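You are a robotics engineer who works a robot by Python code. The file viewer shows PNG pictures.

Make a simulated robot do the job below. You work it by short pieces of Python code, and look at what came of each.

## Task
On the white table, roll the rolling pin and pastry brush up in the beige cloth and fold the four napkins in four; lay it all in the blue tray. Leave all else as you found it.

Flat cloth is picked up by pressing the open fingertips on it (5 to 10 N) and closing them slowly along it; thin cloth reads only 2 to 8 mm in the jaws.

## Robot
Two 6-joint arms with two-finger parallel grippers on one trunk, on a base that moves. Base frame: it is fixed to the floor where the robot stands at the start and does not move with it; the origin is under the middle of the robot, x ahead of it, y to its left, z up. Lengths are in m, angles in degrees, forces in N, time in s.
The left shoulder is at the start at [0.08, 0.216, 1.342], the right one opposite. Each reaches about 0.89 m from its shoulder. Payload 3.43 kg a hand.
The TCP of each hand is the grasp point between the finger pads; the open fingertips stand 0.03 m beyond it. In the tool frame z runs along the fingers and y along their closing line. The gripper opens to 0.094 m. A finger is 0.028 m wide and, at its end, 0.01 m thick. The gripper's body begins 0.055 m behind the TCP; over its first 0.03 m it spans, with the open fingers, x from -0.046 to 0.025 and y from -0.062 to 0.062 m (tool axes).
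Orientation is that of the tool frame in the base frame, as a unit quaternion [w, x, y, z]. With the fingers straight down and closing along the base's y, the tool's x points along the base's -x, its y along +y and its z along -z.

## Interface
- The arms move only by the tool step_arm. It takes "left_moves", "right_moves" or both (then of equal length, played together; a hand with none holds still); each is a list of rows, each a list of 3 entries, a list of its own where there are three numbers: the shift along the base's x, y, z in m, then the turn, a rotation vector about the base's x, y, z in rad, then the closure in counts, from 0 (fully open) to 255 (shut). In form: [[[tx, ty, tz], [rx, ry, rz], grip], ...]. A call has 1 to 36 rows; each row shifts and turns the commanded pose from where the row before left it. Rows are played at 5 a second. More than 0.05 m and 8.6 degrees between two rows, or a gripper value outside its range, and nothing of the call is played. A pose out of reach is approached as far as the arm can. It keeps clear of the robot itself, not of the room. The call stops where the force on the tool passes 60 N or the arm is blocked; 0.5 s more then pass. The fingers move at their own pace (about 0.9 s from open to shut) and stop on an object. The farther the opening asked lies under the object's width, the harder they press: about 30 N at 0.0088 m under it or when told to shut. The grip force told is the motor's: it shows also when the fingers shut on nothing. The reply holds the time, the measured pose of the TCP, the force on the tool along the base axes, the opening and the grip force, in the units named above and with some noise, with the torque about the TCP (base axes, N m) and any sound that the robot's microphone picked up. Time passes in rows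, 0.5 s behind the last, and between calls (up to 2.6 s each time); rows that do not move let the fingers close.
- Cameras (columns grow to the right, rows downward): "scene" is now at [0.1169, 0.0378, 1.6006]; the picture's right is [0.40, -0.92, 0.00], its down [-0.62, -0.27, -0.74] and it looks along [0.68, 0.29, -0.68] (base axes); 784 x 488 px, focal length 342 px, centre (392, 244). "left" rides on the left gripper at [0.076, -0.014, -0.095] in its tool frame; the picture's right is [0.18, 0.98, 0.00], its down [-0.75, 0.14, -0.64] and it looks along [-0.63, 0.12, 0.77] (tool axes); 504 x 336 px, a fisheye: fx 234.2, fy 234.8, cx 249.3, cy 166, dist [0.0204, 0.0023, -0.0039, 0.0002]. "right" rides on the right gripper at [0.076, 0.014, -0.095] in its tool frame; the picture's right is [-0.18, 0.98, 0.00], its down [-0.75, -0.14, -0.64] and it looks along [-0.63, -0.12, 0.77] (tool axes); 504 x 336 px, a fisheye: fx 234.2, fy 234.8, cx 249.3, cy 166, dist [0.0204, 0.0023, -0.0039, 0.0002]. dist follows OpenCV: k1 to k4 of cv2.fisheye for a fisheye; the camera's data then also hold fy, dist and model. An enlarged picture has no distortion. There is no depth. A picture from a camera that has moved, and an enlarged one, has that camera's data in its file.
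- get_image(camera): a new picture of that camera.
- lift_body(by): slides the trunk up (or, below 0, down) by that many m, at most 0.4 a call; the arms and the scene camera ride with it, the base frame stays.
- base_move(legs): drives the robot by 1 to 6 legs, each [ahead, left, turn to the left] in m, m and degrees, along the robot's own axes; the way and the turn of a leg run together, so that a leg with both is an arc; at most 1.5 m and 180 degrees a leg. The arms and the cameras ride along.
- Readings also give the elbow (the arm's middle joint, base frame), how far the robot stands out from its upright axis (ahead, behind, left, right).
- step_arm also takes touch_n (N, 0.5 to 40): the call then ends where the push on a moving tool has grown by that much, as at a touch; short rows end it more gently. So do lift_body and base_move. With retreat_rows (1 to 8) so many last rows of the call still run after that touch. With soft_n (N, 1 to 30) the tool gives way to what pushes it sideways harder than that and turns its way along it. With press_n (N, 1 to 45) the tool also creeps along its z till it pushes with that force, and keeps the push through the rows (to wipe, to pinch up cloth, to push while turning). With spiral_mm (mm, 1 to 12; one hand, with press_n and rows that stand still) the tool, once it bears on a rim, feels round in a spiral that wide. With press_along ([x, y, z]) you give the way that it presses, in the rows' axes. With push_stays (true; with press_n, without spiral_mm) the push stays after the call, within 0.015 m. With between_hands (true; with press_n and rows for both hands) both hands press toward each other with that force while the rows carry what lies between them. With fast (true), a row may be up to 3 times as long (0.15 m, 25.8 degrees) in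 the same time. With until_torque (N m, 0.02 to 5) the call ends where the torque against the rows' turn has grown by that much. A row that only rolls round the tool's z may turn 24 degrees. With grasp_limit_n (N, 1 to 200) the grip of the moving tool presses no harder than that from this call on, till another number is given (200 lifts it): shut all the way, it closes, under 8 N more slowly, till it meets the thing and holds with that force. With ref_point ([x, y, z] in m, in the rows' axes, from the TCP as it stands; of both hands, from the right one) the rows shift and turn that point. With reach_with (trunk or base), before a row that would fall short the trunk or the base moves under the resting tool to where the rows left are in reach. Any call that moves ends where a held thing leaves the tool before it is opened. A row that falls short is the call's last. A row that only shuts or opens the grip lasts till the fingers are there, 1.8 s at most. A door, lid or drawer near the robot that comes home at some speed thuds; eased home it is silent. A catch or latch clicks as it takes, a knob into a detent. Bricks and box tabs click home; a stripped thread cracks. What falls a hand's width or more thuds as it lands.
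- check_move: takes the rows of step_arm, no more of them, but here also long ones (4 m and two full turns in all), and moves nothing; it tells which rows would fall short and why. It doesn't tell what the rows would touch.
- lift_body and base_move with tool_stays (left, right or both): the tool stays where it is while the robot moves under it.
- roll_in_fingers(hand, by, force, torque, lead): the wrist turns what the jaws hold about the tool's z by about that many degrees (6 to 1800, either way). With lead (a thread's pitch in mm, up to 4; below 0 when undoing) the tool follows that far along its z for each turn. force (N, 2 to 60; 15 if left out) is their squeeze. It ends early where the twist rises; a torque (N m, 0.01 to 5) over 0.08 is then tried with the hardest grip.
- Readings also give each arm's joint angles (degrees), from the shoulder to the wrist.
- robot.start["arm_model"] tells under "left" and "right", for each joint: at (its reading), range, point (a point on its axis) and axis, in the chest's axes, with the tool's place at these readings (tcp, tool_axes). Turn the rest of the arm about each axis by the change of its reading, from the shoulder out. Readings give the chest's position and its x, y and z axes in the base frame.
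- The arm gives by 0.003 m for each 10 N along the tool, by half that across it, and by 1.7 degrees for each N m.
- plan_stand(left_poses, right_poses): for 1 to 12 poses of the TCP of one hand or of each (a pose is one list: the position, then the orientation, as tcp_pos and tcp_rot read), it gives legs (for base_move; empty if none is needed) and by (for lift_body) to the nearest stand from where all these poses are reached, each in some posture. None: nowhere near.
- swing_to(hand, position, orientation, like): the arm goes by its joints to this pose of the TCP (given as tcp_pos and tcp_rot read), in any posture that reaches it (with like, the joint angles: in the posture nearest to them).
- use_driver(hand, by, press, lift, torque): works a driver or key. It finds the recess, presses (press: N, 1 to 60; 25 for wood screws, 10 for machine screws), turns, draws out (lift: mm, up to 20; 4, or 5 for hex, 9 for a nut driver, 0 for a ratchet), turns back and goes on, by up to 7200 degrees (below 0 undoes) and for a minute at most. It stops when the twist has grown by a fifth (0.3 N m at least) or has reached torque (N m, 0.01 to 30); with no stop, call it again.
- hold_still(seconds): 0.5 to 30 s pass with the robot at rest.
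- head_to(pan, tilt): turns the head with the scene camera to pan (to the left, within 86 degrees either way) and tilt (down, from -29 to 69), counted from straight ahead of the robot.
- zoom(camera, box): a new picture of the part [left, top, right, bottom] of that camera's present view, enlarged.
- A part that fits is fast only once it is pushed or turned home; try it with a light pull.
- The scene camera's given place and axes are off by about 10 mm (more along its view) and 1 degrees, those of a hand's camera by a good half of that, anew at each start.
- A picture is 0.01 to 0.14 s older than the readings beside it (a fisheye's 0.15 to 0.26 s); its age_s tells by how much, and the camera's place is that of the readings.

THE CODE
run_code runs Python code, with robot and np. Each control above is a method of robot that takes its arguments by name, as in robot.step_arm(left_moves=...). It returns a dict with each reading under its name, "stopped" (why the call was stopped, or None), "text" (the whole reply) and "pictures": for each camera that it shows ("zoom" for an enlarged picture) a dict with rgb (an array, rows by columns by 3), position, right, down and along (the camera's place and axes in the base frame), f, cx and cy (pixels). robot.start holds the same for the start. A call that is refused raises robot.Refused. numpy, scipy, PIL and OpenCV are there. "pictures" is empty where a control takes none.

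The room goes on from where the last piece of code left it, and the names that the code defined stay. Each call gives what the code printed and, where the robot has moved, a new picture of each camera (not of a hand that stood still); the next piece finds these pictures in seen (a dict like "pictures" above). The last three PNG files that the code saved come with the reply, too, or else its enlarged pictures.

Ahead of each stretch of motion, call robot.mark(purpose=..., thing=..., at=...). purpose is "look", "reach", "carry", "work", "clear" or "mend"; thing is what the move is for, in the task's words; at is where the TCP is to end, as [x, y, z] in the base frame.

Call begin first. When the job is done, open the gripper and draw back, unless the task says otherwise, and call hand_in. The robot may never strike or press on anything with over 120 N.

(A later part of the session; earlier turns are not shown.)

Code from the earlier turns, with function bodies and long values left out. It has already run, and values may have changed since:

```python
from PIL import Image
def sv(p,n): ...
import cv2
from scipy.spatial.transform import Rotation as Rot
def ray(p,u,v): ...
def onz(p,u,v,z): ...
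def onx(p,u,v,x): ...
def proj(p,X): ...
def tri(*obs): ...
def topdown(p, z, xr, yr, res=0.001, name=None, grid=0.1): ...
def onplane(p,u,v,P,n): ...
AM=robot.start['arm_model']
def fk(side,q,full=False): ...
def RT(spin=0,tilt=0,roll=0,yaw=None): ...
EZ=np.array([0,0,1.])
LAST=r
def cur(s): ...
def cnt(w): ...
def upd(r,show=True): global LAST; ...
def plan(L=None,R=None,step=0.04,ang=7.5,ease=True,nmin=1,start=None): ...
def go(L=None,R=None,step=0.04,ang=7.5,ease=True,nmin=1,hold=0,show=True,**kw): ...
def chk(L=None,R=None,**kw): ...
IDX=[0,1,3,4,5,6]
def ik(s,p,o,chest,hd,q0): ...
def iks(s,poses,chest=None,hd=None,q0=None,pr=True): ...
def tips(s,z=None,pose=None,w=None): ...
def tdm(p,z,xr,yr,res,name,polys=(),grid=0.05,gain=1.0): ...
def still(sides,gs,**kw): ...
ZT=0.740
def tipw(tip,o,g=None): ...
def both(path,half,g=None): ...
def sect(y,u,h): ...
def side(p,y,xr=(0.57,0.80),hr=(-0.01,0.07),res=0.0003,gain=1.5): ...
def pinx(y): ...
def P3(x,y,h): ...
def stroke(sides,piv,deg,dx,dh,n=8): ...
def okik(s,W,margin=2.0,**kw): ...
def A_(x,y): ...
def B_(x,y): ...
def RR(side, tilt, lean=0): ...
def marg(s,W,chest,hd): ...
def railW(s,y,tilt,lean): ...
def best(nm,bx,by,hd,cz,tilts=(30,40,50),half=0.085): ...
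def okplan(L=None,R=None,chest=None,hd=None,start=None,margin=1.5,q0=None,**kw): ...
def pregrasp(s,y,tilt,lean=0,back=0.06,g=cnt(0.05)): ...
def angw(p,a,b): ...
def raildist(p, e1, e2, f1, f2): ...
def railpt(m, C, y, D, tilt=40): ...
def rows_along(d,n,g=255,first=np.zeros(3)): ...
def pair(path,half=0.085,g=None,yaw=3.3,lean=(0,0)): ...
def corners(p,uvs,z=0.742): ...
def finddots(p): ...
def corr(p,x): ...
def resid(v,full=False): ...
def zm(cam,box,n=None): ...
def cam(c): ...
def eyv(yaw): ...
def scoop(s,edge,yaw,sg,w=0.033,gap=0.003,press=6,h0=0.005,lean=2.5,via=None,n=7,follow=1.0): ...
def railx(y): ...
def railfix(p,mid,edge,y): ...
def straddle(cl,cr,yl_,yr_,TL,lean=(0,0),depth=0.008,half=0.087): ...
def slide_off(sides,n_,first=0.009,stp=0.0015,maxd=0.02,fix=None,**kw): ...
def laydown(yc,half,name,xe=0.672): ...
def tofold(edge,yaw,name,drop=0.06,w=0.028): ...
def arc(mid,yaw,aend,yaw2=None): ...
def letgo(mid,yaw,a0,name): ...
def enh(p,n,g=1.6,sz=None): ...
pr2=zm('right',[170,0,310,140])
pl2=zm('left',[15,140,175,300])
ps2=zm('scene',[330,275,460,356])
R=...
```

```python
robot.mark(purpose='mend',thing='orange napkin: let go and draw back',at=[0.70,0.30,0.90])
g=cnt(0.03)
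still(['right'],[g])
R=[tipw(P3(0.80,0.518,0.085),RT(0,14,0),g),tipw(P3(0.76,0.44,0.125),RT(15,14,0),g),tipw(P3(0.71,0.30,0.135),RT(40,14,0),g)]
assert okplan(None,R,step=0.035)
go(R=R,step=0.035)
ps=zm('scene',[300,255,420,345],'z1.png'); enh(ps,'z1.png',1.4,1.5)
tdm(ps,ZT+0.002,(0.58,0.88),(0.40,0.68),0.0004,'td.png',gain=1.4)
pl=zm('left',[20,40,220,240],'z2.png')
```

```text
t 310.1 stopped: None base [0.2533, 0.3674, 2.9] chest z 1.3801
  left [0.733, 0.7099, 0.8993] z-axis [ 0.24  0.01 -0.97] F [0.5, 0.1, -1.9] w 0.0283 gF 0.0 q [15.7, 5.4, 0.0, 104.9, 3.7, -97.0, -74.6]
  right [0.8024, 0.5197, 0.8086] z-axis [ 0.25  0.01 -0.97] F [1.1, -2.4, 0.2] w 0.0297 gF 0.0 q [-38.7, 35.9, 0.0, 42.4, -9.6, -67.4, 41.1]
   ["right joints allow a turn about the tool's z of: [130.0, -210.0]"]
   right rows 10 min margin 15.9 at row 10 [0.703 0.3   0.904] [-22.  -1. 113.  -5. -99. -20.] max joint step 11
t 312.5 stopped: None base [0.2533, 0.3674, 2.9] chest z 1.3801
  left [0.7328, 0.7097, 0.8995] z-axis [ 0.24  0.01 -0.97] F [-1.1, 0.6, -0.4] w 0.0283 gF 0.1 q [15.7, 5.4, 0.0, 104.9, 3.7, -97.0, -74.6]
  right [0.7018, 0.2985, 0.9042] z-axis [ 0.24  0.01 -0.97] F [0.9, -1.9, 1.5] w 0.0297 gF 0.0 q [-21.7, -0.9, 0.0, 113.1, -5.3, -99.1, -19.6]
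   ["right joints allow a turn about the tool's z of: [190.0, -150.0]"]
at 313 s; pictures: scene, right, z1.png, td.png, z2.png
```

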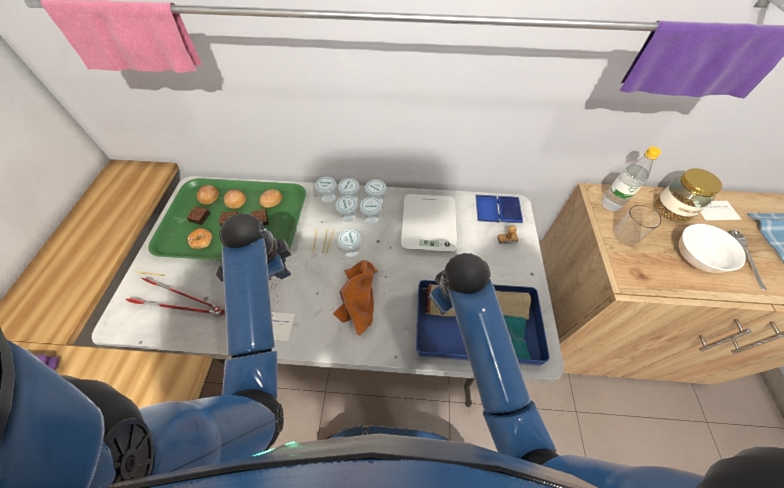

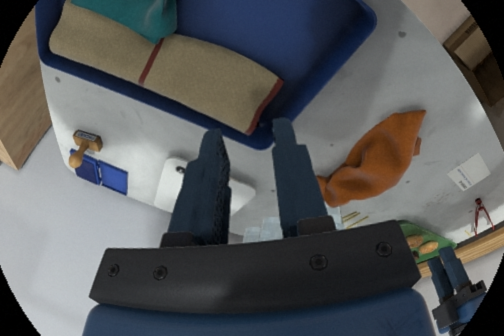

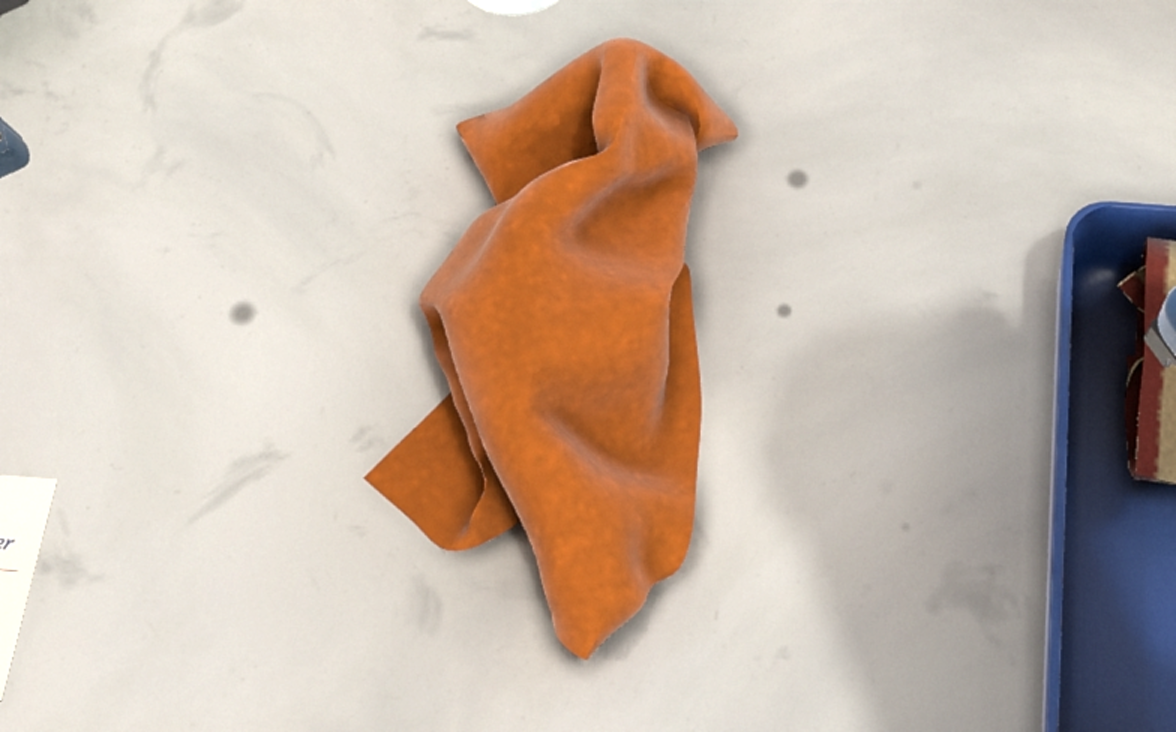

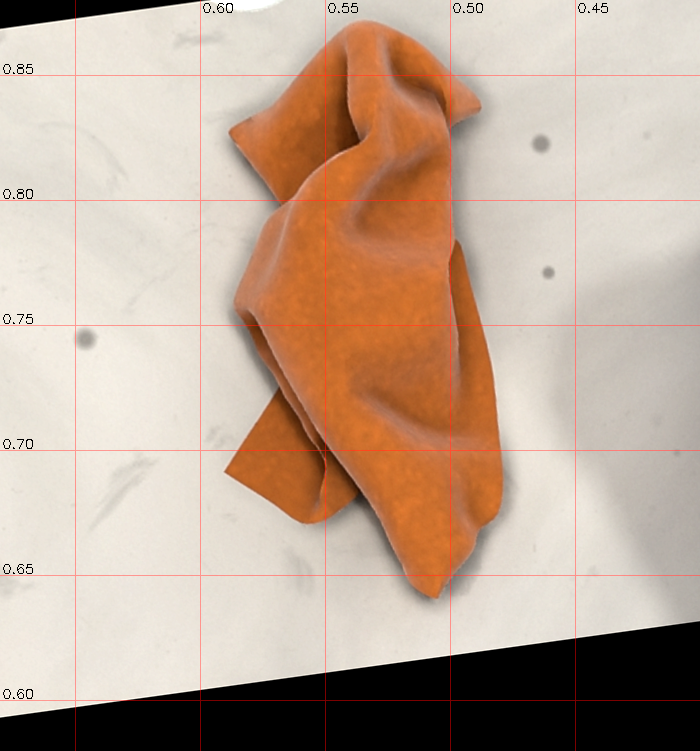

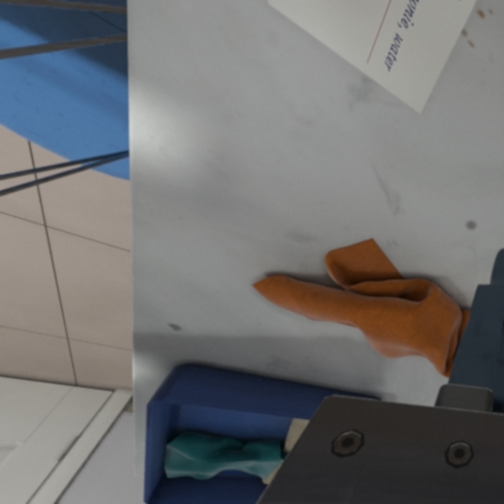

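```python
pr=zm('right',[310,90,440,220]); enh(pr,'z1.png',1.9,1.8)
pl=zm('left',[105,115,215,225]); enh(pl,'z2.png',1.9,1.8)
ps=zm('scene',[325,295,390,340]); enh(ps,'z3.png',1.4,1.3)
```

```text
at 313 s; pictures: z1.png, z2.png, z3.png
```

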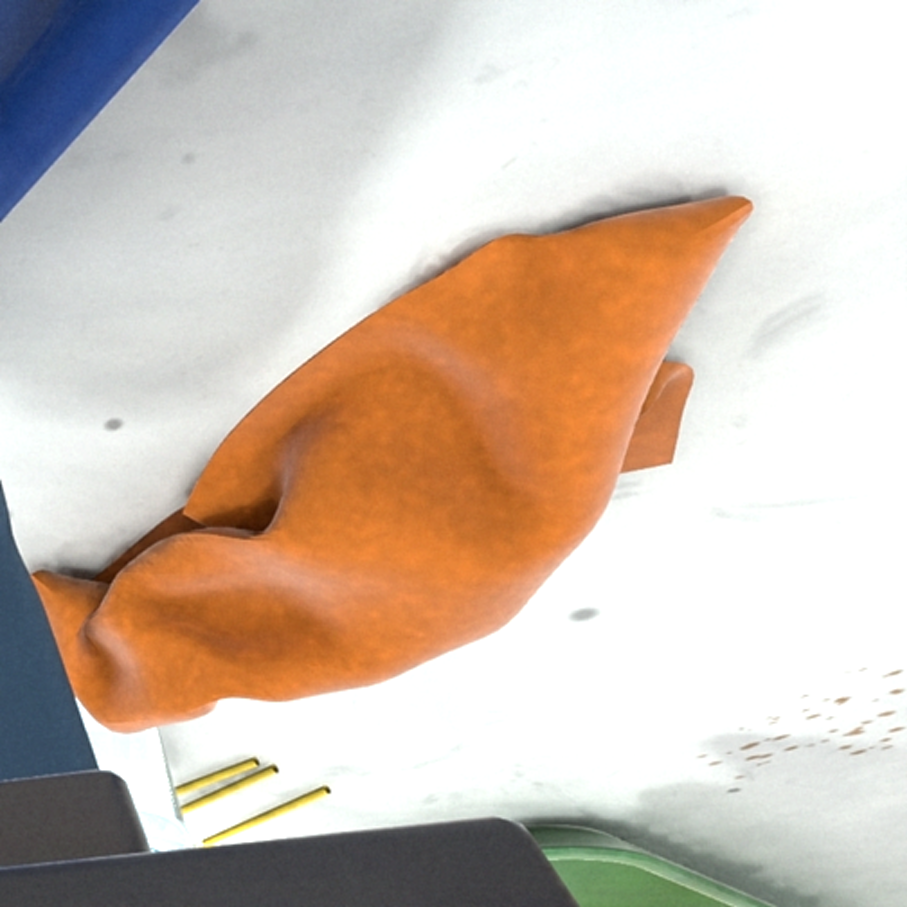

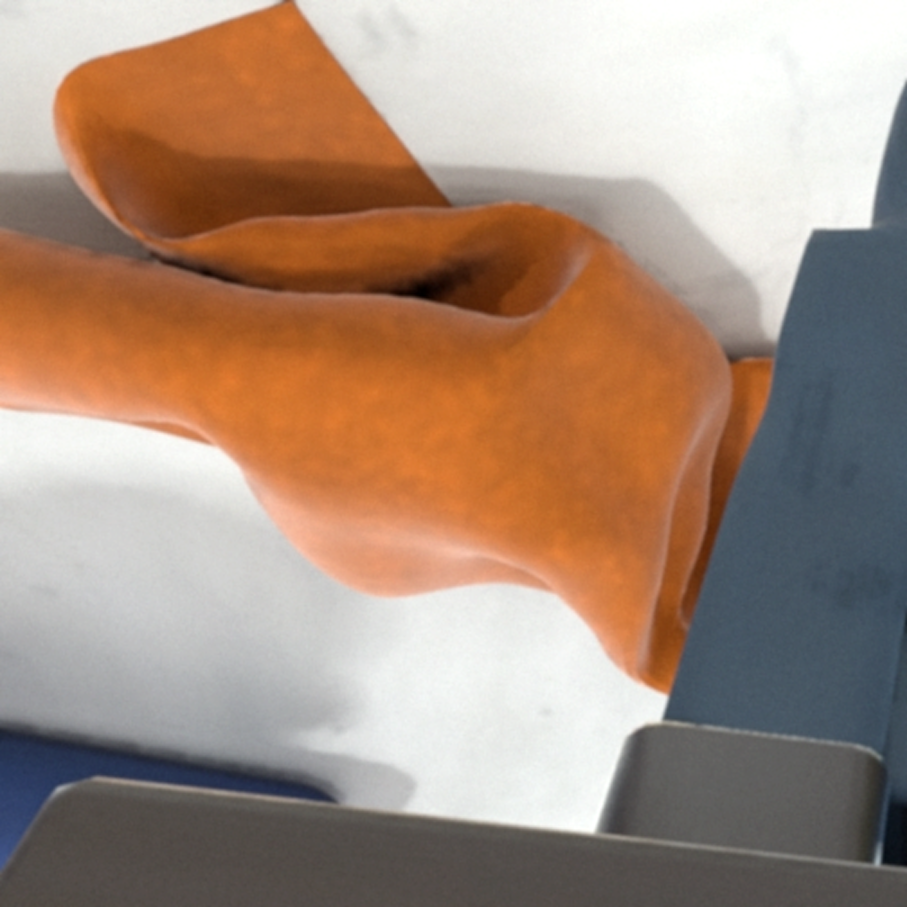

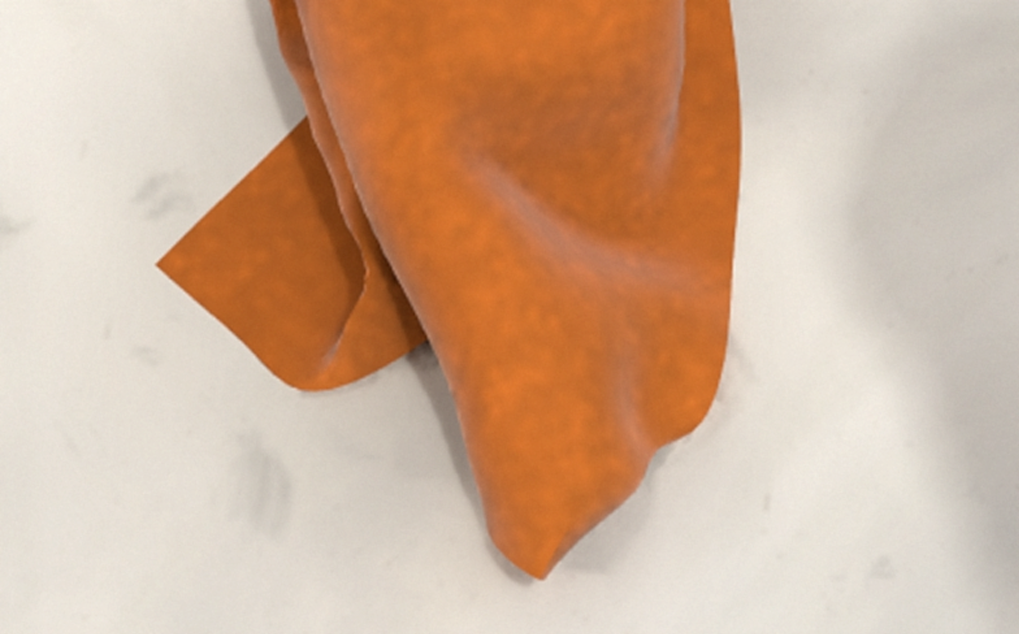

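```python
A=onz(ps,157/1.3,264/1.3,ZT+0.001); print(A)
yw=13.4; w=0.026; g=cnt(w+0.001); c=np.r_[A[:2],ZT]+eyv(yw)*(0.002-w/2)
robot.mark(purpose='mend',thing='orange napkin: pinch its free corner',at=[c[0],c[1],0.771])
L=[tipw(P3(0.71,0.62,0.085),RT(-15,5,0),g),tipw(c+EZ*0.04,RT(0,0,-2.5,yaw=yw),g)]
assert okplan(L,None)
go(L=L,show=False)
scoop('left',A,yw,+1,w=w,gap=0.002,h0=0.0035)
pl=zm('left',[180,40,320,180]); enh(pl,'z2.png',1.9,1.5)
```

```text
[0.6919 0.5906 0.741 ]
   left rows 11 min margin 16.2 at row 6 [0.711 0.631 0.863] [  4.   3. 102.  -0. -99. -25.] max joint step 9
t 317.5 stopped: None base [0.2533, 0.3674, 2.9] chest z 1.3801
  left [0.6944, 0.5817, 0.7706] z-axis [ 0.01 -0.04 -1.  ] F [-0.1, 0.8, 5.1] w 0.0283 gF 0.1 q [-2.2, 2.7, 0.0, 86.0, 2.4, -88.1, 12.7]
  right [0.7021, 0.2991, 0.9042] z-axis [ 0.24  0.01 -0.97] F [-0.2, -1.4, 1.5] w 0.0297 gF 0.1 q [-21.9, -0.7, 0.0, 113.0, -5.4, -99.2, -19.4]
   ["left joints allow a turn about the tool's z of: [180.0, -160.0]"]
t 319.5 stopped: None base [0.2533, 0.3675, 2.9] chest z 1.3801
  left [0.6982, 0.571, 0.7708] z-axis [ 0.01 -0.04 -1.  ] F [-1.2, 3.2, 4.5] w 0.0014 gF 21.2 q [-3.8, 3.3, 0.0, 85.2, 2.4, -87.9, 14.4]
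  right [0.7018, 0.2992, 0.9043] z-axis [ 0.24  0.01 -0.97] F [-0.1, -1.2, 1.6] w 0.0297 gF 0.1 q [-21.9, -0.7, 0.0, 113.0, -5.4, -99.2, -19.4]
   ["left joints allow a turn about the tool's z of: [180.0, -150.0]"]
at 320 s; pictures: scene, left, z2.png
```

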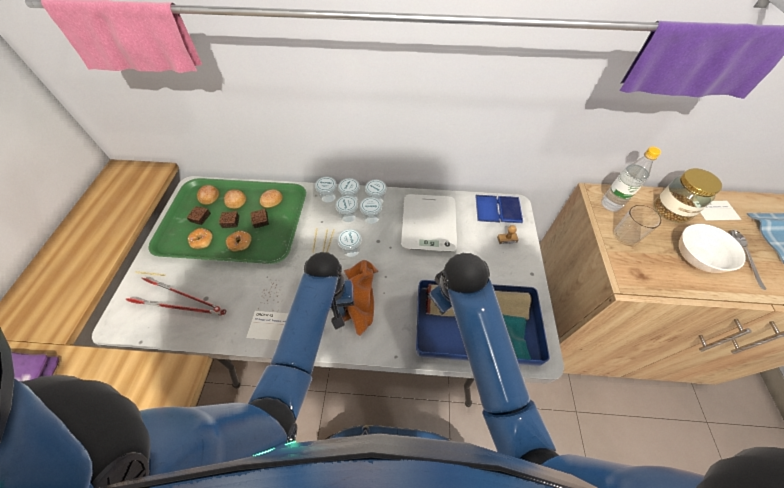

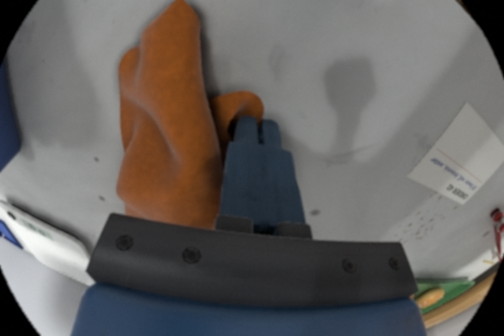

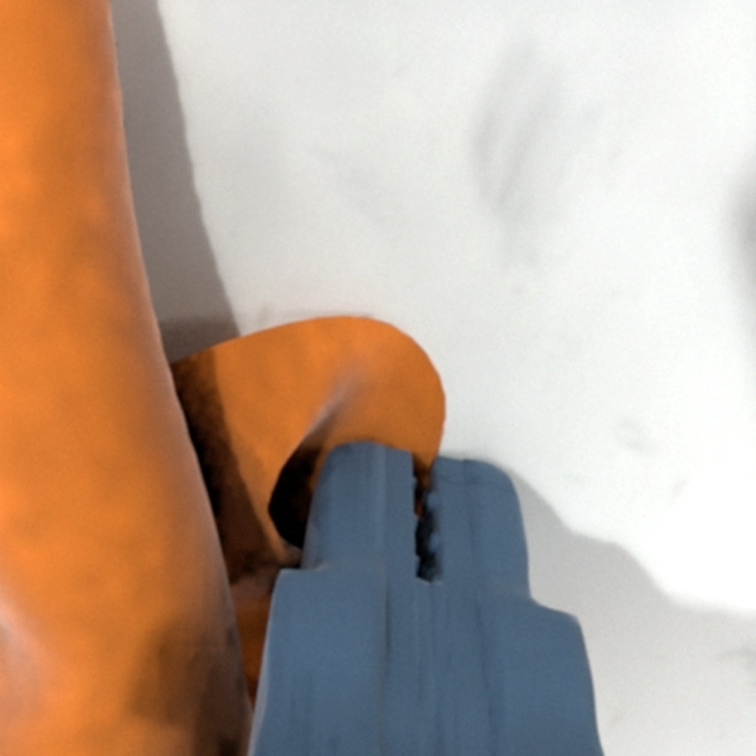

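```python
robot.mark(purpose='mend',thing='orange napkin: lift it by the corner',at=[0.71,0.63,0.98])
L=[tipw(P3(0.70,0.585,0.05),RT(0,4,-5,yaw=10),255),tipw(P3(0.71,0.61,0.14),RT(0,12,-10,yaw=5),255),tipw(P3(0.72,0.63,0.22),RT(0,22,-12,yaw=3),255)]
assert okplan(L,None,step=0.025)
go(L=L,step=0.025,hold=1)
ps=zm('scene',[290,240,440,360],'z1.png'); enh(ps,'z1.png',1.4,1.4)
pr=zm('right',[310,60,500,250]); enh(pr,'z2.png',1.9,1.8)
```

```text
left rows 11 min margin 9.7 at row 11 [0.708 0.635 0.987] [  12.    1.  125.   16. -105.   -3.] max joint step 5
t 322.3 stopped: None base [0.2533, 0.3674, 2.9] chest z 1.38
  left [0.7077, 0.6349, 0.9844] z-axis [ 0.39 -0.17 -0.91] F [-0.6, -0.9, -2.8] w 0.0014 gF 21.4 q [12.4, -0.1, 0.0, 125.3, 15.9, -104.7, -3.2]
  right [0.7023, 0.2993, 0.9041] z-axis [ 0.24  0.01 -0.97] F [-0.3, -1.3, 1.6] w 0.0297 gF 0.0 q [-21.9, -0.7, 0.0, 113.0, -5.4, -99.2, -19.4]
   ["left joints allow a turn about the tool's z of: [160.0, -170.0]"]
at 323 s; pictures: scene, left, z1.png, z2.png
```

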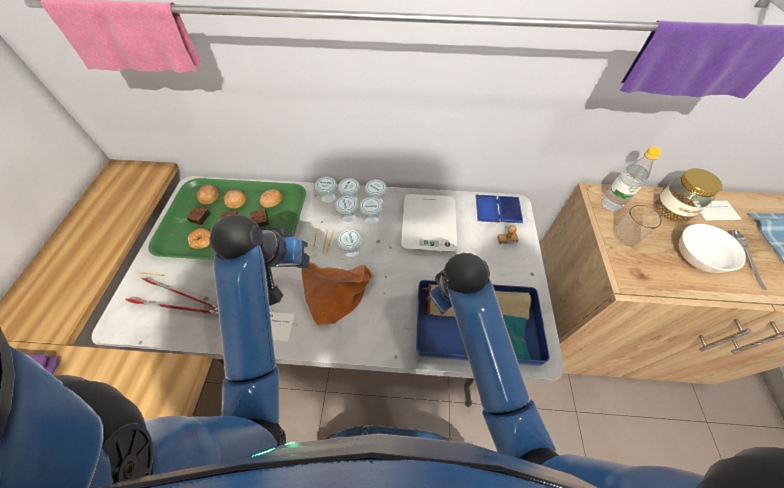

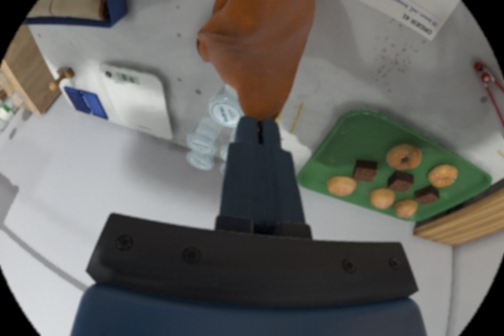

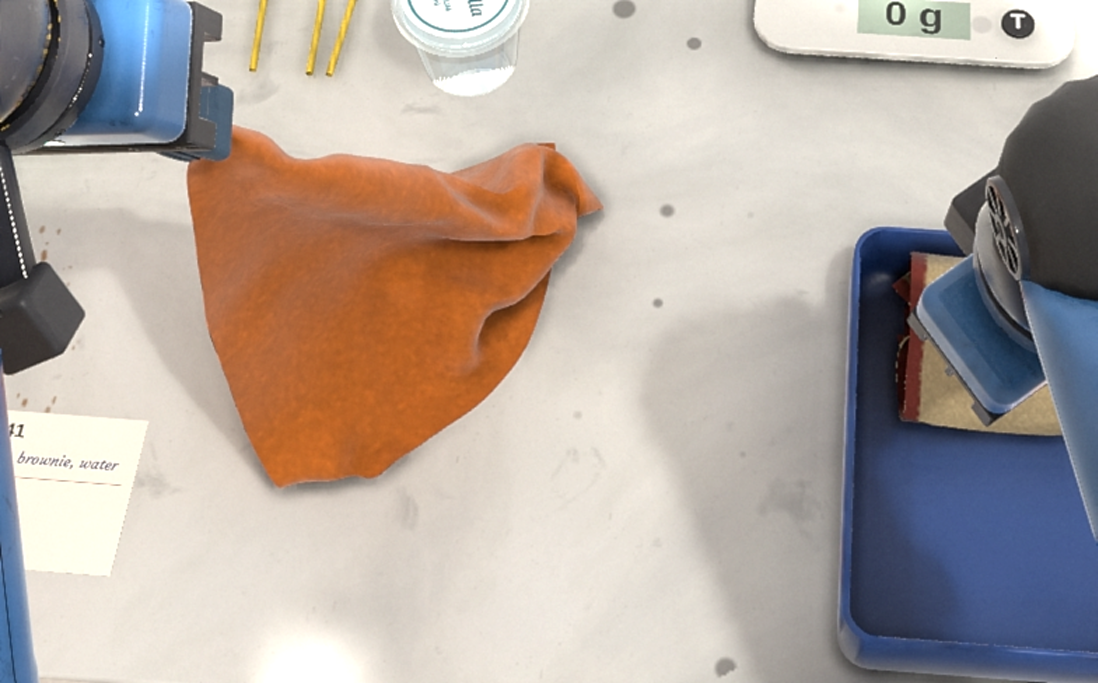

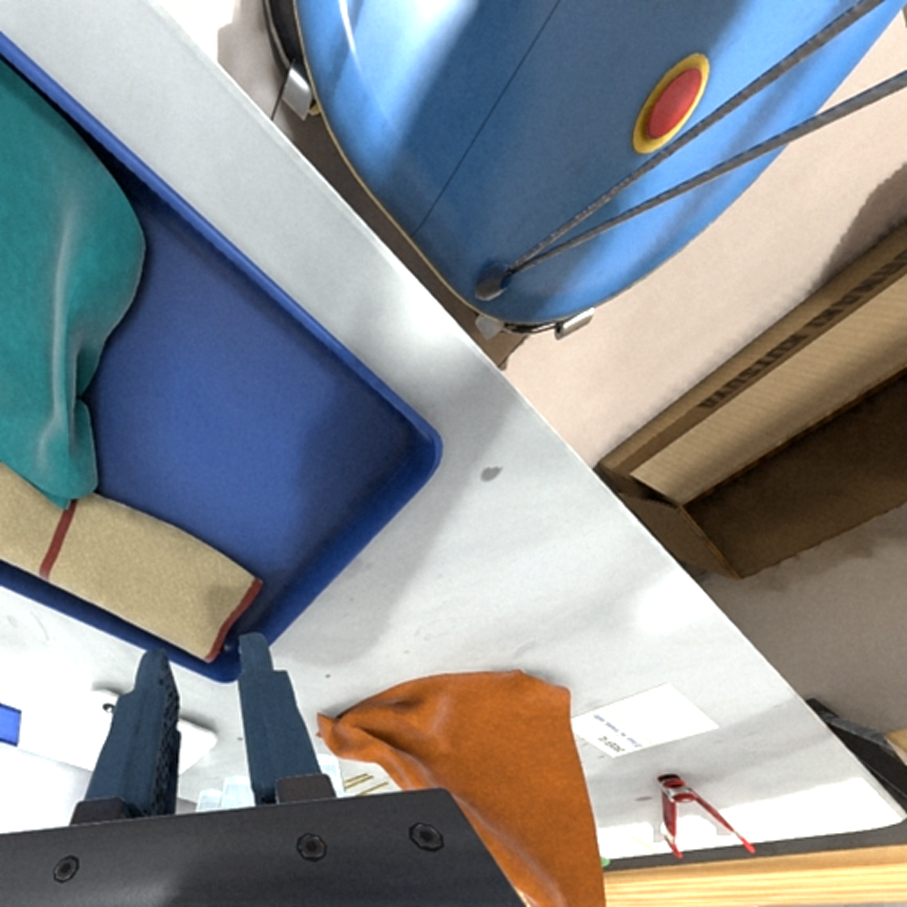

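```python
Q,e=tri((ps,279/1.4,487/1.4),(pr,569/1.8,690/1.8)); print(Q,e)
tp=cur('left')[0]+cur('left')[1].apply([0,0,0.03]); print(tp,np.linalg.norm(tp-Q))
Q2,e=tri((ps,376/1.4,476/1.4),(pr,520/1.8,672/1.8)); print(Q2,e,np.linalg.norm(tp-Q2))
Q3,e=tri((ps,601/1.4,209/1.4),(pr,318/1.8,714/1.8)); print(Q3,e,np.linalg.norm(tp-Q3))
ps=zm('scene',[300,295,360,335]); enh(ps,'z1.png',1.4,1.3)
pr=zm('right',[395,170,465,240]); enh(pr,'z2.png',1.9,1.6)
pl=zm('left',[180,0,330,150]); enh(pl,'z3.png',1.9,1.6)
```

```text
[0.6496 0.6188 0.7532] [0.0002 0.0002]
[0.7193 0.6299 0.9572] 0.21583395685014906
[0.6641 0.5776 0.745 ] [0. 0.] 0.22542907861075573
[0.8195 0.4971 0.7421] [0.0005 0.0005] 0.27191189680093836
at 323 s; pictures: z1.png, z2.png, z3.png
```

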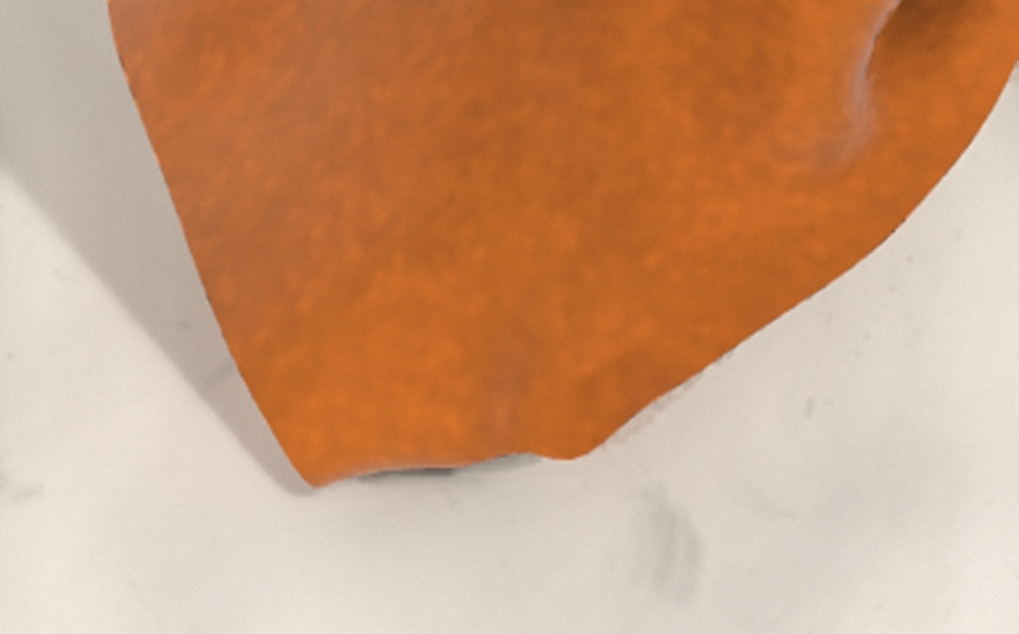

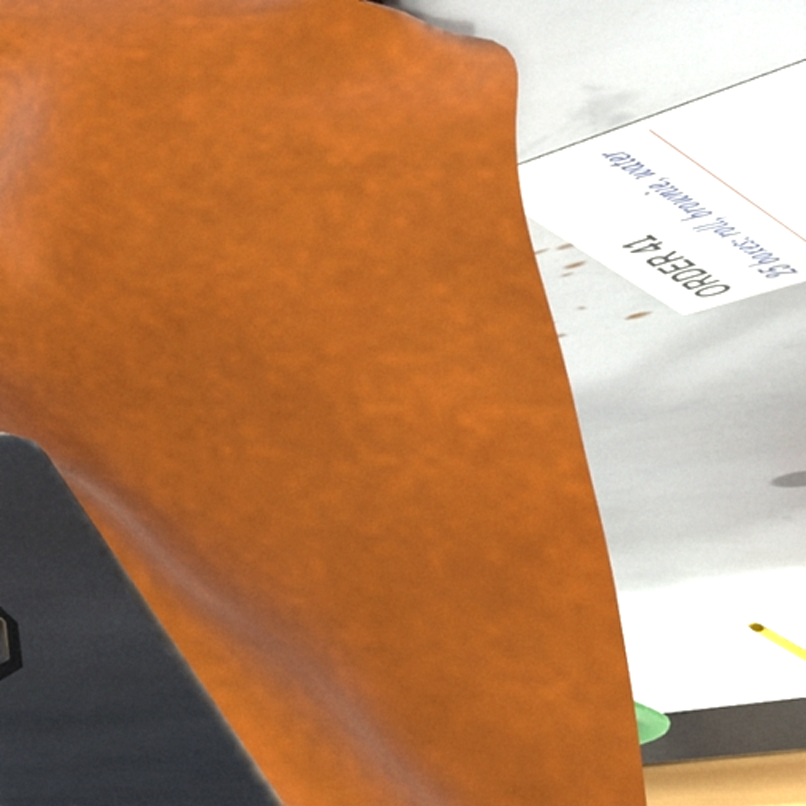

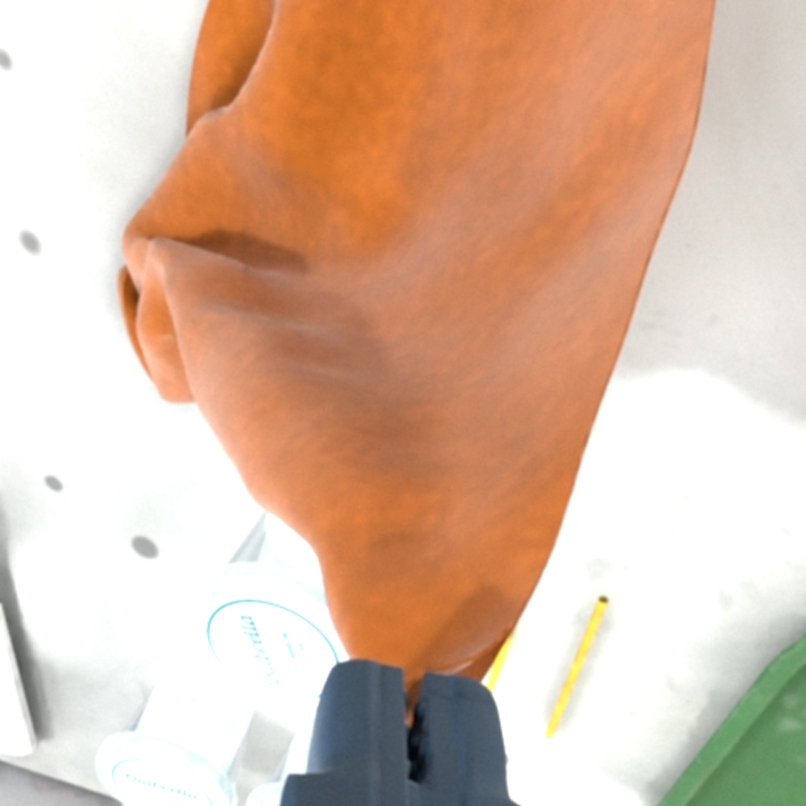

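```python
ch=np.array(LAST['chest position'])+[0,0,0.06]; print(ch, np.array(AM['left']['range'])[IDX].tolist(), np.array(AM['right']['range'])[IDX].tolist())
for sp,t,ro in [(110,30,-30),(110,40,-30),(110,45,-20),(120,35,-40)]:
    print(sp,t,ro); iks('left',[tipw([0.725,0.62,1.08],RT(55,28,-20)),tipw([0.73,0.61,1.13],RT(sp,t,ro))],chest=ch)
for sp,t,ro in [(90,15,45),(90,15,65),(90,30,65),(90,15,85),(60,30,65)]:
    print(sp,t,ro); iks('right',[tipw([0.71,0.40,0.93],RT(70,14,25)),tipw([0.71,0.55,0.90],RT(sp,t,ro))],chest=ch)
```

```text
[0.253  0.3669 1.44  ] [[-107.0, 107.0], [-66.0, 124.0], [2.0, 147.0], [-164.0, 164.0], [-115.0, 115.0], [-172.0, 172.0]] [[-107.0, 107.0], [-66.0, 124.0], [2.0, 147.0], [-164.0, 164.0], [-115.0, 115.0], [-172.0, 172.0]]
110 30 -30
  left [0.71  0.628 1.105] [  16.    2.  132.   26. -108.   58.] ok
  left [0.714 0.622 1.152] [  20.    7.  134.   38. -112.  122.] ok
110 40 -30
  left [0.71  0.628 1.105] [  16.    2.  132.   26. -108.   58.] ok
  left [0.71 0.62 1.15] [  20.   -1.  138.   36. -100.  120.] ok
110 45 -20
  left [0.71  0.628 1.105] [  16.    2.  132.   26. -108.   58.] ok
  left [0.708 0.616 1.15 ] [ 14.  -4. 142.  24. -94. 116.] ok
120 35 -40
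  left [0.71  0.628 1.105] [  16.    2.  132.   26. -108.   58.] ok
  left [0.712 0.625 1.149] [  25.    2.  133.   48. -103.  133.] ok
90 15 45
  right [0.703 0.387 0.956] [-22.  -1. 108.  17. -84. -43.] ok
  right [0.703 0.529 0.92 ] [-33.   5.  87.  31. -56. -60.] ok
90 15 65
  right [0.703 0.387 0.956] [-22.  -1. 108.  17. -84. -43.] ok
  right [0.704 0.523 0.912] [-28.   3.  78.  65. -47. -86.] ok
90 30 65
  right [0.703 0.387 0.956] [-22.  -1. 108.  17. -84. -43.] ok
  right [0.696 0.526 0.911] [-35.  -2.  82.  59. -24. -78.] ok
90 15 85
  right [0.703 0.387 0.956] [-22.  -1. 108.  17. -84. -43.] ok
  right [0.704 0.521 0.903] [ -25.    8.   58.  104.  -52. -119.] ok
60 30 65
  right [0.703 0.387 0.956] [-22.  -1. 108.  17. -84. -43.] ok
  right [0.696 0.526 0.911] [-35.  -2.  82.  59. -24. -48.] ok
at 323 s; pictures: none, as the robot has not moved
```

```python
robot.mark(purpose='mend',thing='orange napkin: hang it free by the corner, edge toward the other hand',at=[0.71,0.62,1.15])
upd(robot.lift_body(by=0.06),False)
L=[tipw([0.725,0.62,1.08],RT(45,30,-20),255),tipw([0.73,0.61,1.125],RT(110,40,-30),255)]
R=[tipw([0.71,0.31,0.93],RT(65,14,22),cnt(0.05)),tipw([0.71,0.36,0.91],RT(90,15,50),cnt(0.06))]
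assert okplan(L,R,step=0.03)
go(L,R,step=0.03,hold=3)
ps=zm('scene',[260,190,460,350],'z1.png'); enh(ps,'z1.png',1.4,1.4)
```

```text
left rows 18 min margin 7.8 at row 5 [0.709 0.63  1.087] [  15.    1.  130.   23. -107.   30.] max joint step 7
   right rows 18 min margin 16.8 at row 1 [0.702 0.299 0.964] [-21.  -1. 113.  -4. -98. -21.] max joint step 5
t 328.8 stopped: None base [0.2533, 0.3674, 2.9] chest z 1.4401
  left [0.7105, 0.6204, 1.1449] z-axis [ 0.66 -0.34 -0.66] F [-0.7, -0.3, -2.3] w 0.0014 gF 20.7 q [19.8, -1.5, 0.0, 137.9, 35.5, -98.6, 119.4]
  right [0.7038, 0.3377, 0.9286] z-axis [ 0.22  0.75 -0.62] F [0.1, -3.1, 1.1] w 0.0595 gF 0.2 q [-2.3, -6.2, 0.0, 99.4, 48.8, -75.5, -86.1]
   ["left joints allow a turn about the tool's z of: [290.0, -50.0]", "right joints allow a turn about the tool's z of: [250.0, -80.0]"]
at 329 s; pictures: scene, right, left, z1.png
```

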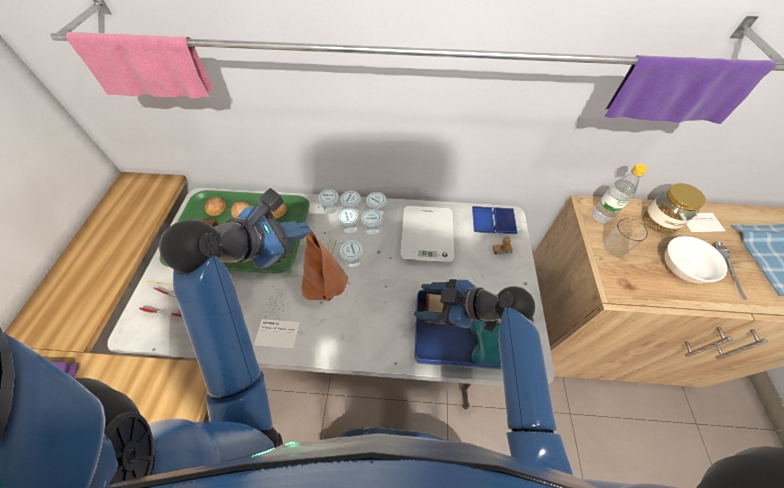

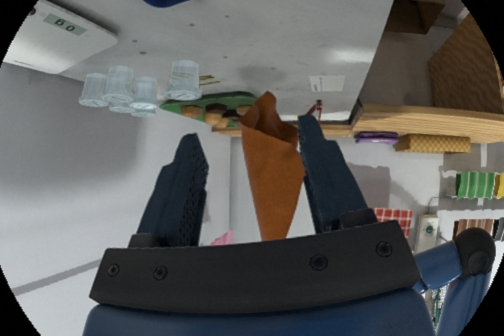

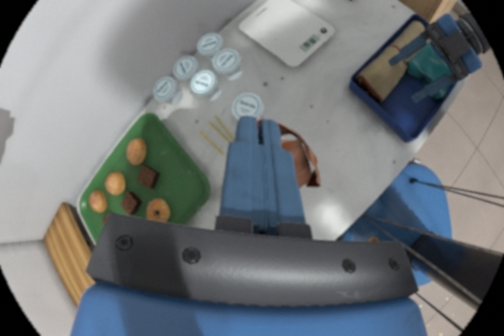

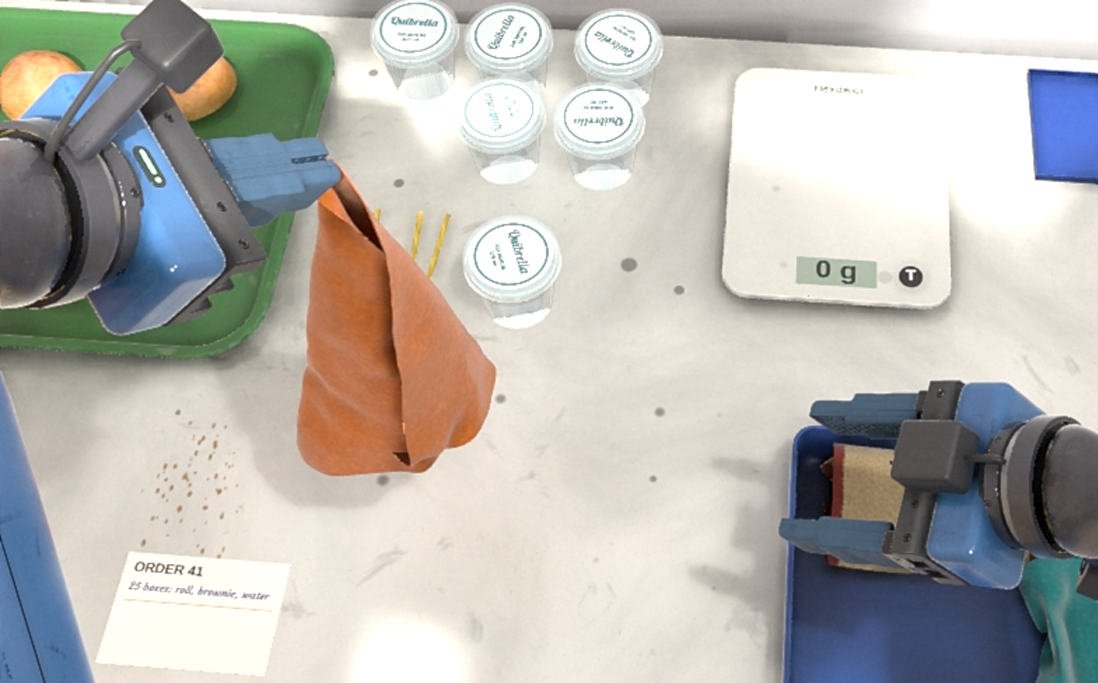

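```python
print(seen['right']['position'],seen['left']['position']); print(cur('right')[1].as_matrix().round(2),cur('left')[1].as_matrix().round(2))
ps=zm('scene',[285,225,375,310]); enh(ps,'z1.png',1.3,1.6)
pr=zm('right',[195,80,355,240]); enh(pr,'z2.png',1.9,1.8)
pl=zm('left',[250,105,350,205]); enh(pl,'z3.png',1.6,1.6)
```

```text
[0.6719 0.2188 0.9266] [0.6799 0.6093 1.2634]
[[ 0.03 -0.97  0.22]
 [-0.64  0.15  0.75]
 [-0.77 -0.17 -0.62]] [[ 0.3  -0.68  0.66]
 [-0.69 -0.64 -0.34]
 [ 0.66 -0.35 -0.66]]
at 329 s; pictures: z1.png, z2.png, z3.png
```

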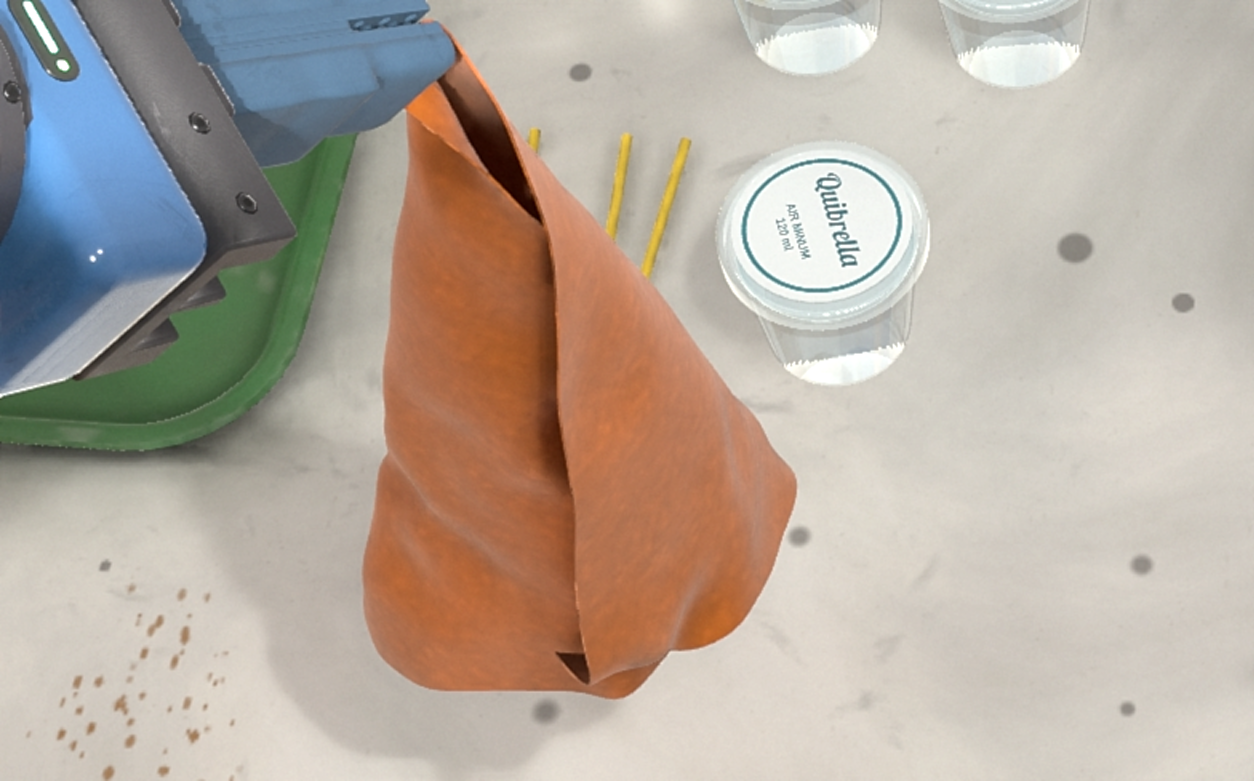

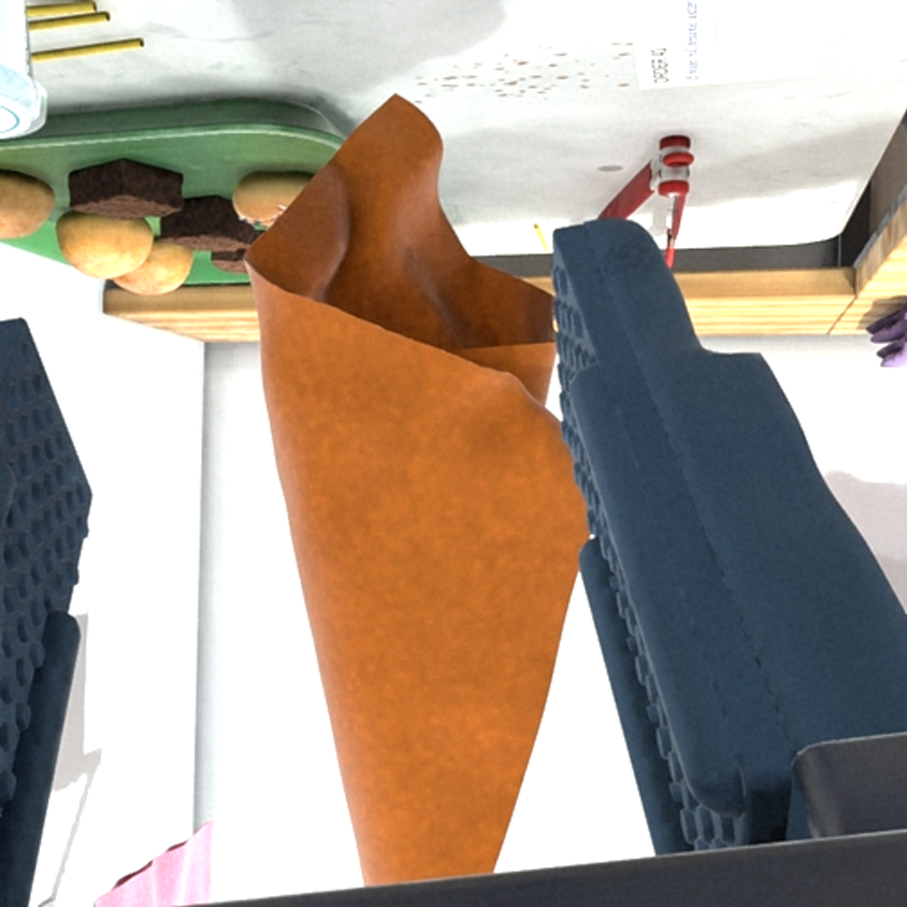

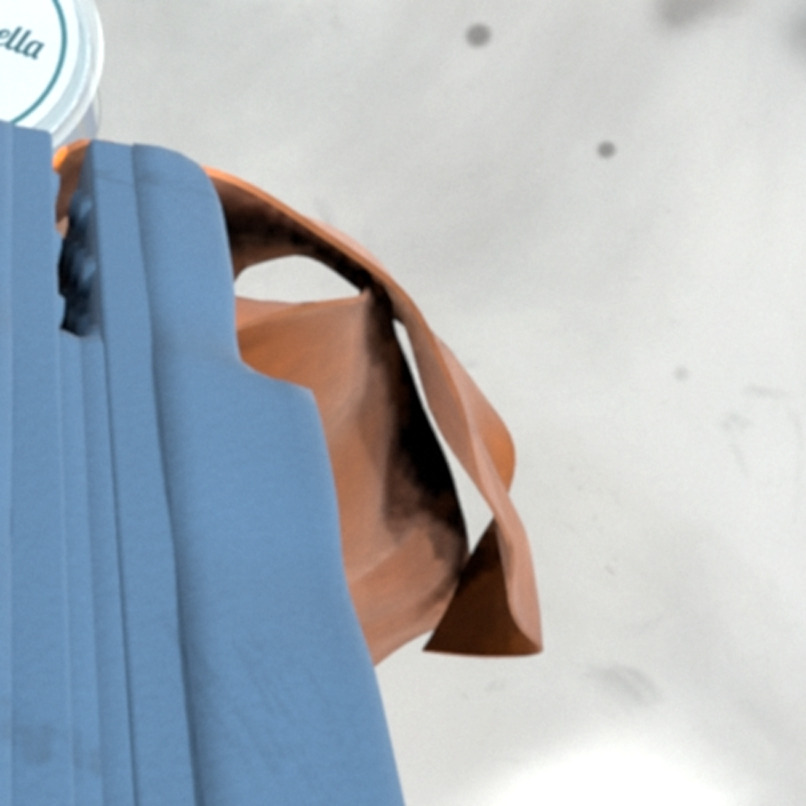

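```python
tp=cur('left')[0]+cur('left')[1].apply([0,0,0.03]); print('tips',tp)
for nm,o in [('tip',[(ps,556/1.6,654/1.6),(pl,423/1.6,650/1.6)]),('bend',[(ps,590/1.6,683/1.6),(pl,542/1.6,653/1.6)]),
  ('bend2',[(ps,582/1.6,653/1.6),(pl,497/1.6,518/1.6)]),('kink',[(ps,675/1.6,650/1.6),(pr,512/1.8,374/1.8)]),('kink3',[(ps,675/1.6,650/1.6),(pr,512/1.8,374/1.8),(pl,510/1.6,492/1.6)]),
  ('far',[(ps,795/1.6,480/1.6),(pr,247/1.8,260/1.8)]),('low',[(ps,625/1.6,697/1.6),(pr,397/1.8,95/1.8)])]:
    X,e=tri(*o); print(nm,X.round(4),e.round(4),round(np.linalg.norm(X-tp),3))
print(proj(cam('scene'),seen['right']['position']))
```

```text
tips [0.7304 0.6101 1.125 ]
tip [0.6917 0.6011 0.9087] [0.0007 0.0007] 0.22
bend [0.6773 0.5855 0.926 ] [0.0007 0.0007] 0.207
bend2 [0.6939 0.5826 0.9245] [0.01 0.01] 0.206
kink [0.7049 0.5735 0.8916] [0.0001 0.0001] 0.238
kink3 [0.7046 0.5699 0.8929] [0.0032 0.001  0.0031] 0.237
far [0.7804 0.5588 0.8584] [0.002 0.002] 0.276
low [0.7401 0.6092 0.7938] [0.0085 0.0085] 0.331
[[480.9708 321.6287]]
at 329 s; pictures: none, as the robot has not moved
```

```python
Rz=lambda a: Rot.from_euler('z',a,degrees=True)
oL=cur('left')[1]; tpL=np.array([0.7304,0.6101,1.125]); tpN=np.array([0.735,0.615,1.125])
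bend=tpN+Rz(45).apply(np.array([0.6773,0.5855,0.926])-tpL); ed=(tpN-bend)/np.linalg.norm(tpN-bend); print(bend,ed)
oR=RT(90,0,80,yaw=-42); nR=oR.apply([0,0,1]); Gp=bend+ed*0.02
L=[tipw(tpL*0.5+tpN*0.5,Rz(22.5)*oL,255),tipw(tpN,Rz(45)*oL,255)]
R=[tipw([0.685,0.43,0.94],RT(90,6,66,yaw=-20),cnt(0.055)),tipw(Gp-0.045*nR,oR,cnt(0.05))]
ok=okplan(L,R,step=0.03); print(ok)
r=chk(L,R,step=0.03) if False else None
```

```text
[0.7148 0.5601 0.926 ] [0.0972 0.2649 0.9594]
   left rows 8 min margin 3.3 at row 5 [0.711 0.612 1.145] [  2.  -7. 144.   1. -88. 150.] max joint step 8
   right rows 8 min margin 42.6 at row 1 [0.697 0.347 0.933] [ -3.  -8. 101.  51. -72. -84.] max joint step 35
True
at 329 s; pictures: none, as the robot has not moved
```

```python
tpN=np.array([0.76,0.615,1.125])
bend=tpN+Rz(45).apply(np.array([0.6773,0.5855,0.926])-tpL); ed=(tpN-bend)/np.linalg.norm(tpN-bend); Gp=bend+ed*0.02
for yw_,ro in [(-42,80),(-30,80),(-25,85),(-42,95),(-30,70)]:
    oR=RT(90,0,ro,yaw=yw_); nR=oR.apply([0,0,1]); print(yw_,ro)
    iks('right',[tipw([0.69,0.43,0.94],RT(90,6,66,yaw=-12)),tipw(Gp-0.045*nR,oR),tipw(Gp+0.018*nR,oR)])
```

```text
-42 80
  right [0.681 0.404 0.952] [-11. -11. 100.  63. -60. -79.] ok
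  right [0.692 0.51  0.958] [-41.  -8.  90.  67.  -4. -68.] ok
  right [0.734 0.557 0.947] [ -42.    3.   76.  106.   -4. -107.] ok
-30 80
  right [0.681 0.404 0.952] [-11. -11. 100.  63. -60. -79.] ok
  right [0.705 0.501 0.958] [-30.  -5.  87.  84. -26. -88.] ok
  right [0.736 0.555 0.947] [-35.   4.  74.  91. -22. -96.] ok
-25 85
  right [0.681 0.404 0.952] [-11. -11. 100.  63. -60. -79.] ok
  right [0.71  0.498 0.952] [ -26.   -3.   80.   99.  -36. -105.] ok
  right [0.737 0.555 0.946] [ -32.    6.   68.  106.  -31. -112.] ok
-42 95
  right [0.681 0.404 0.952] [-11. -11. 100.  63. -60. -79.] ok
  right [0.692 0.51  0.939] [ -40.   -4.   72.  164.  -28. -165.] FAIL 0.032
  right [0.734 0.556 0.944] [ -40.    6.   61.  164.  -28. -165.] FAIL 0.043
-30 70
  right [0.681 0.404 0.952] [-11. -11. 100.  63. -60. -79.] ok
  right [0.707 0.504 0.971] [-31.  -5.  95.  50. -32. -54.] ok
  right [0.736 0.556 0.949] [-35.   4.  81.  52. -26. -57.] ok
at 329 s; pictures: none, as the robot has not moved
```

```python
bend=tpN+Rz(55).apply(np.array([0.6773,0.5855,0.926])-tpL); ed=(tpN-bend)/np.linalg.norm(tpN-bend); Gp=bend+ed*0.02
oR=RT(90,0,80,yaw=-30); nR=oR.apply([0,0,1])
L=[tipw(tpL*0.5+tpN*0.5,Rz(27.5)*oL,255),tipw(tpN,Rz(55)*oL,255)]
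R=[tipw([0.70,0.43,0.935],RT(90,6,66,yaw=-14),cnt(0.055)),tipw(Gp-0.05*nR,oR,cnt(0.05))]
robot.mark(purpose='mend',thing='orange napkin: take its next corner in the air',at=list(R[-1][0]))
assert okplan(L,R,step=0.025)
go(L,R,step=0.025,hold=4)
ps=zm('scene',[290,215,400,315]); enh(ps,'z1.png',1.3,1.6)
pr=zm('right',[185,40,345,200]); enh(pr,'z2.png',1.9,1.8)
pl=zm('left',[240,95,360,215]); enh(pl,'z3.png',1.6,1.6)
```

```text
left rows 9 min margin -17.9 at row 9 [0.74  0.605 1.145] [-12.   1. 136. -25. -95. 172.] max joint step 9
   right rows 9 min margin 41.3 at row 1 [0.7   0.345 0.931] [ -3.  -7. 100.  51. -74. -85.] max joint step 7
Traceback (most recent call last):
  File "code133", line 6, in <module>
    assert okplan(L,R,step=0.025)
           ~~~~~~^^^^^^^^^^^^^^^^
AssertionError
at 329 s; pictures: none, as the robot has not moved
```

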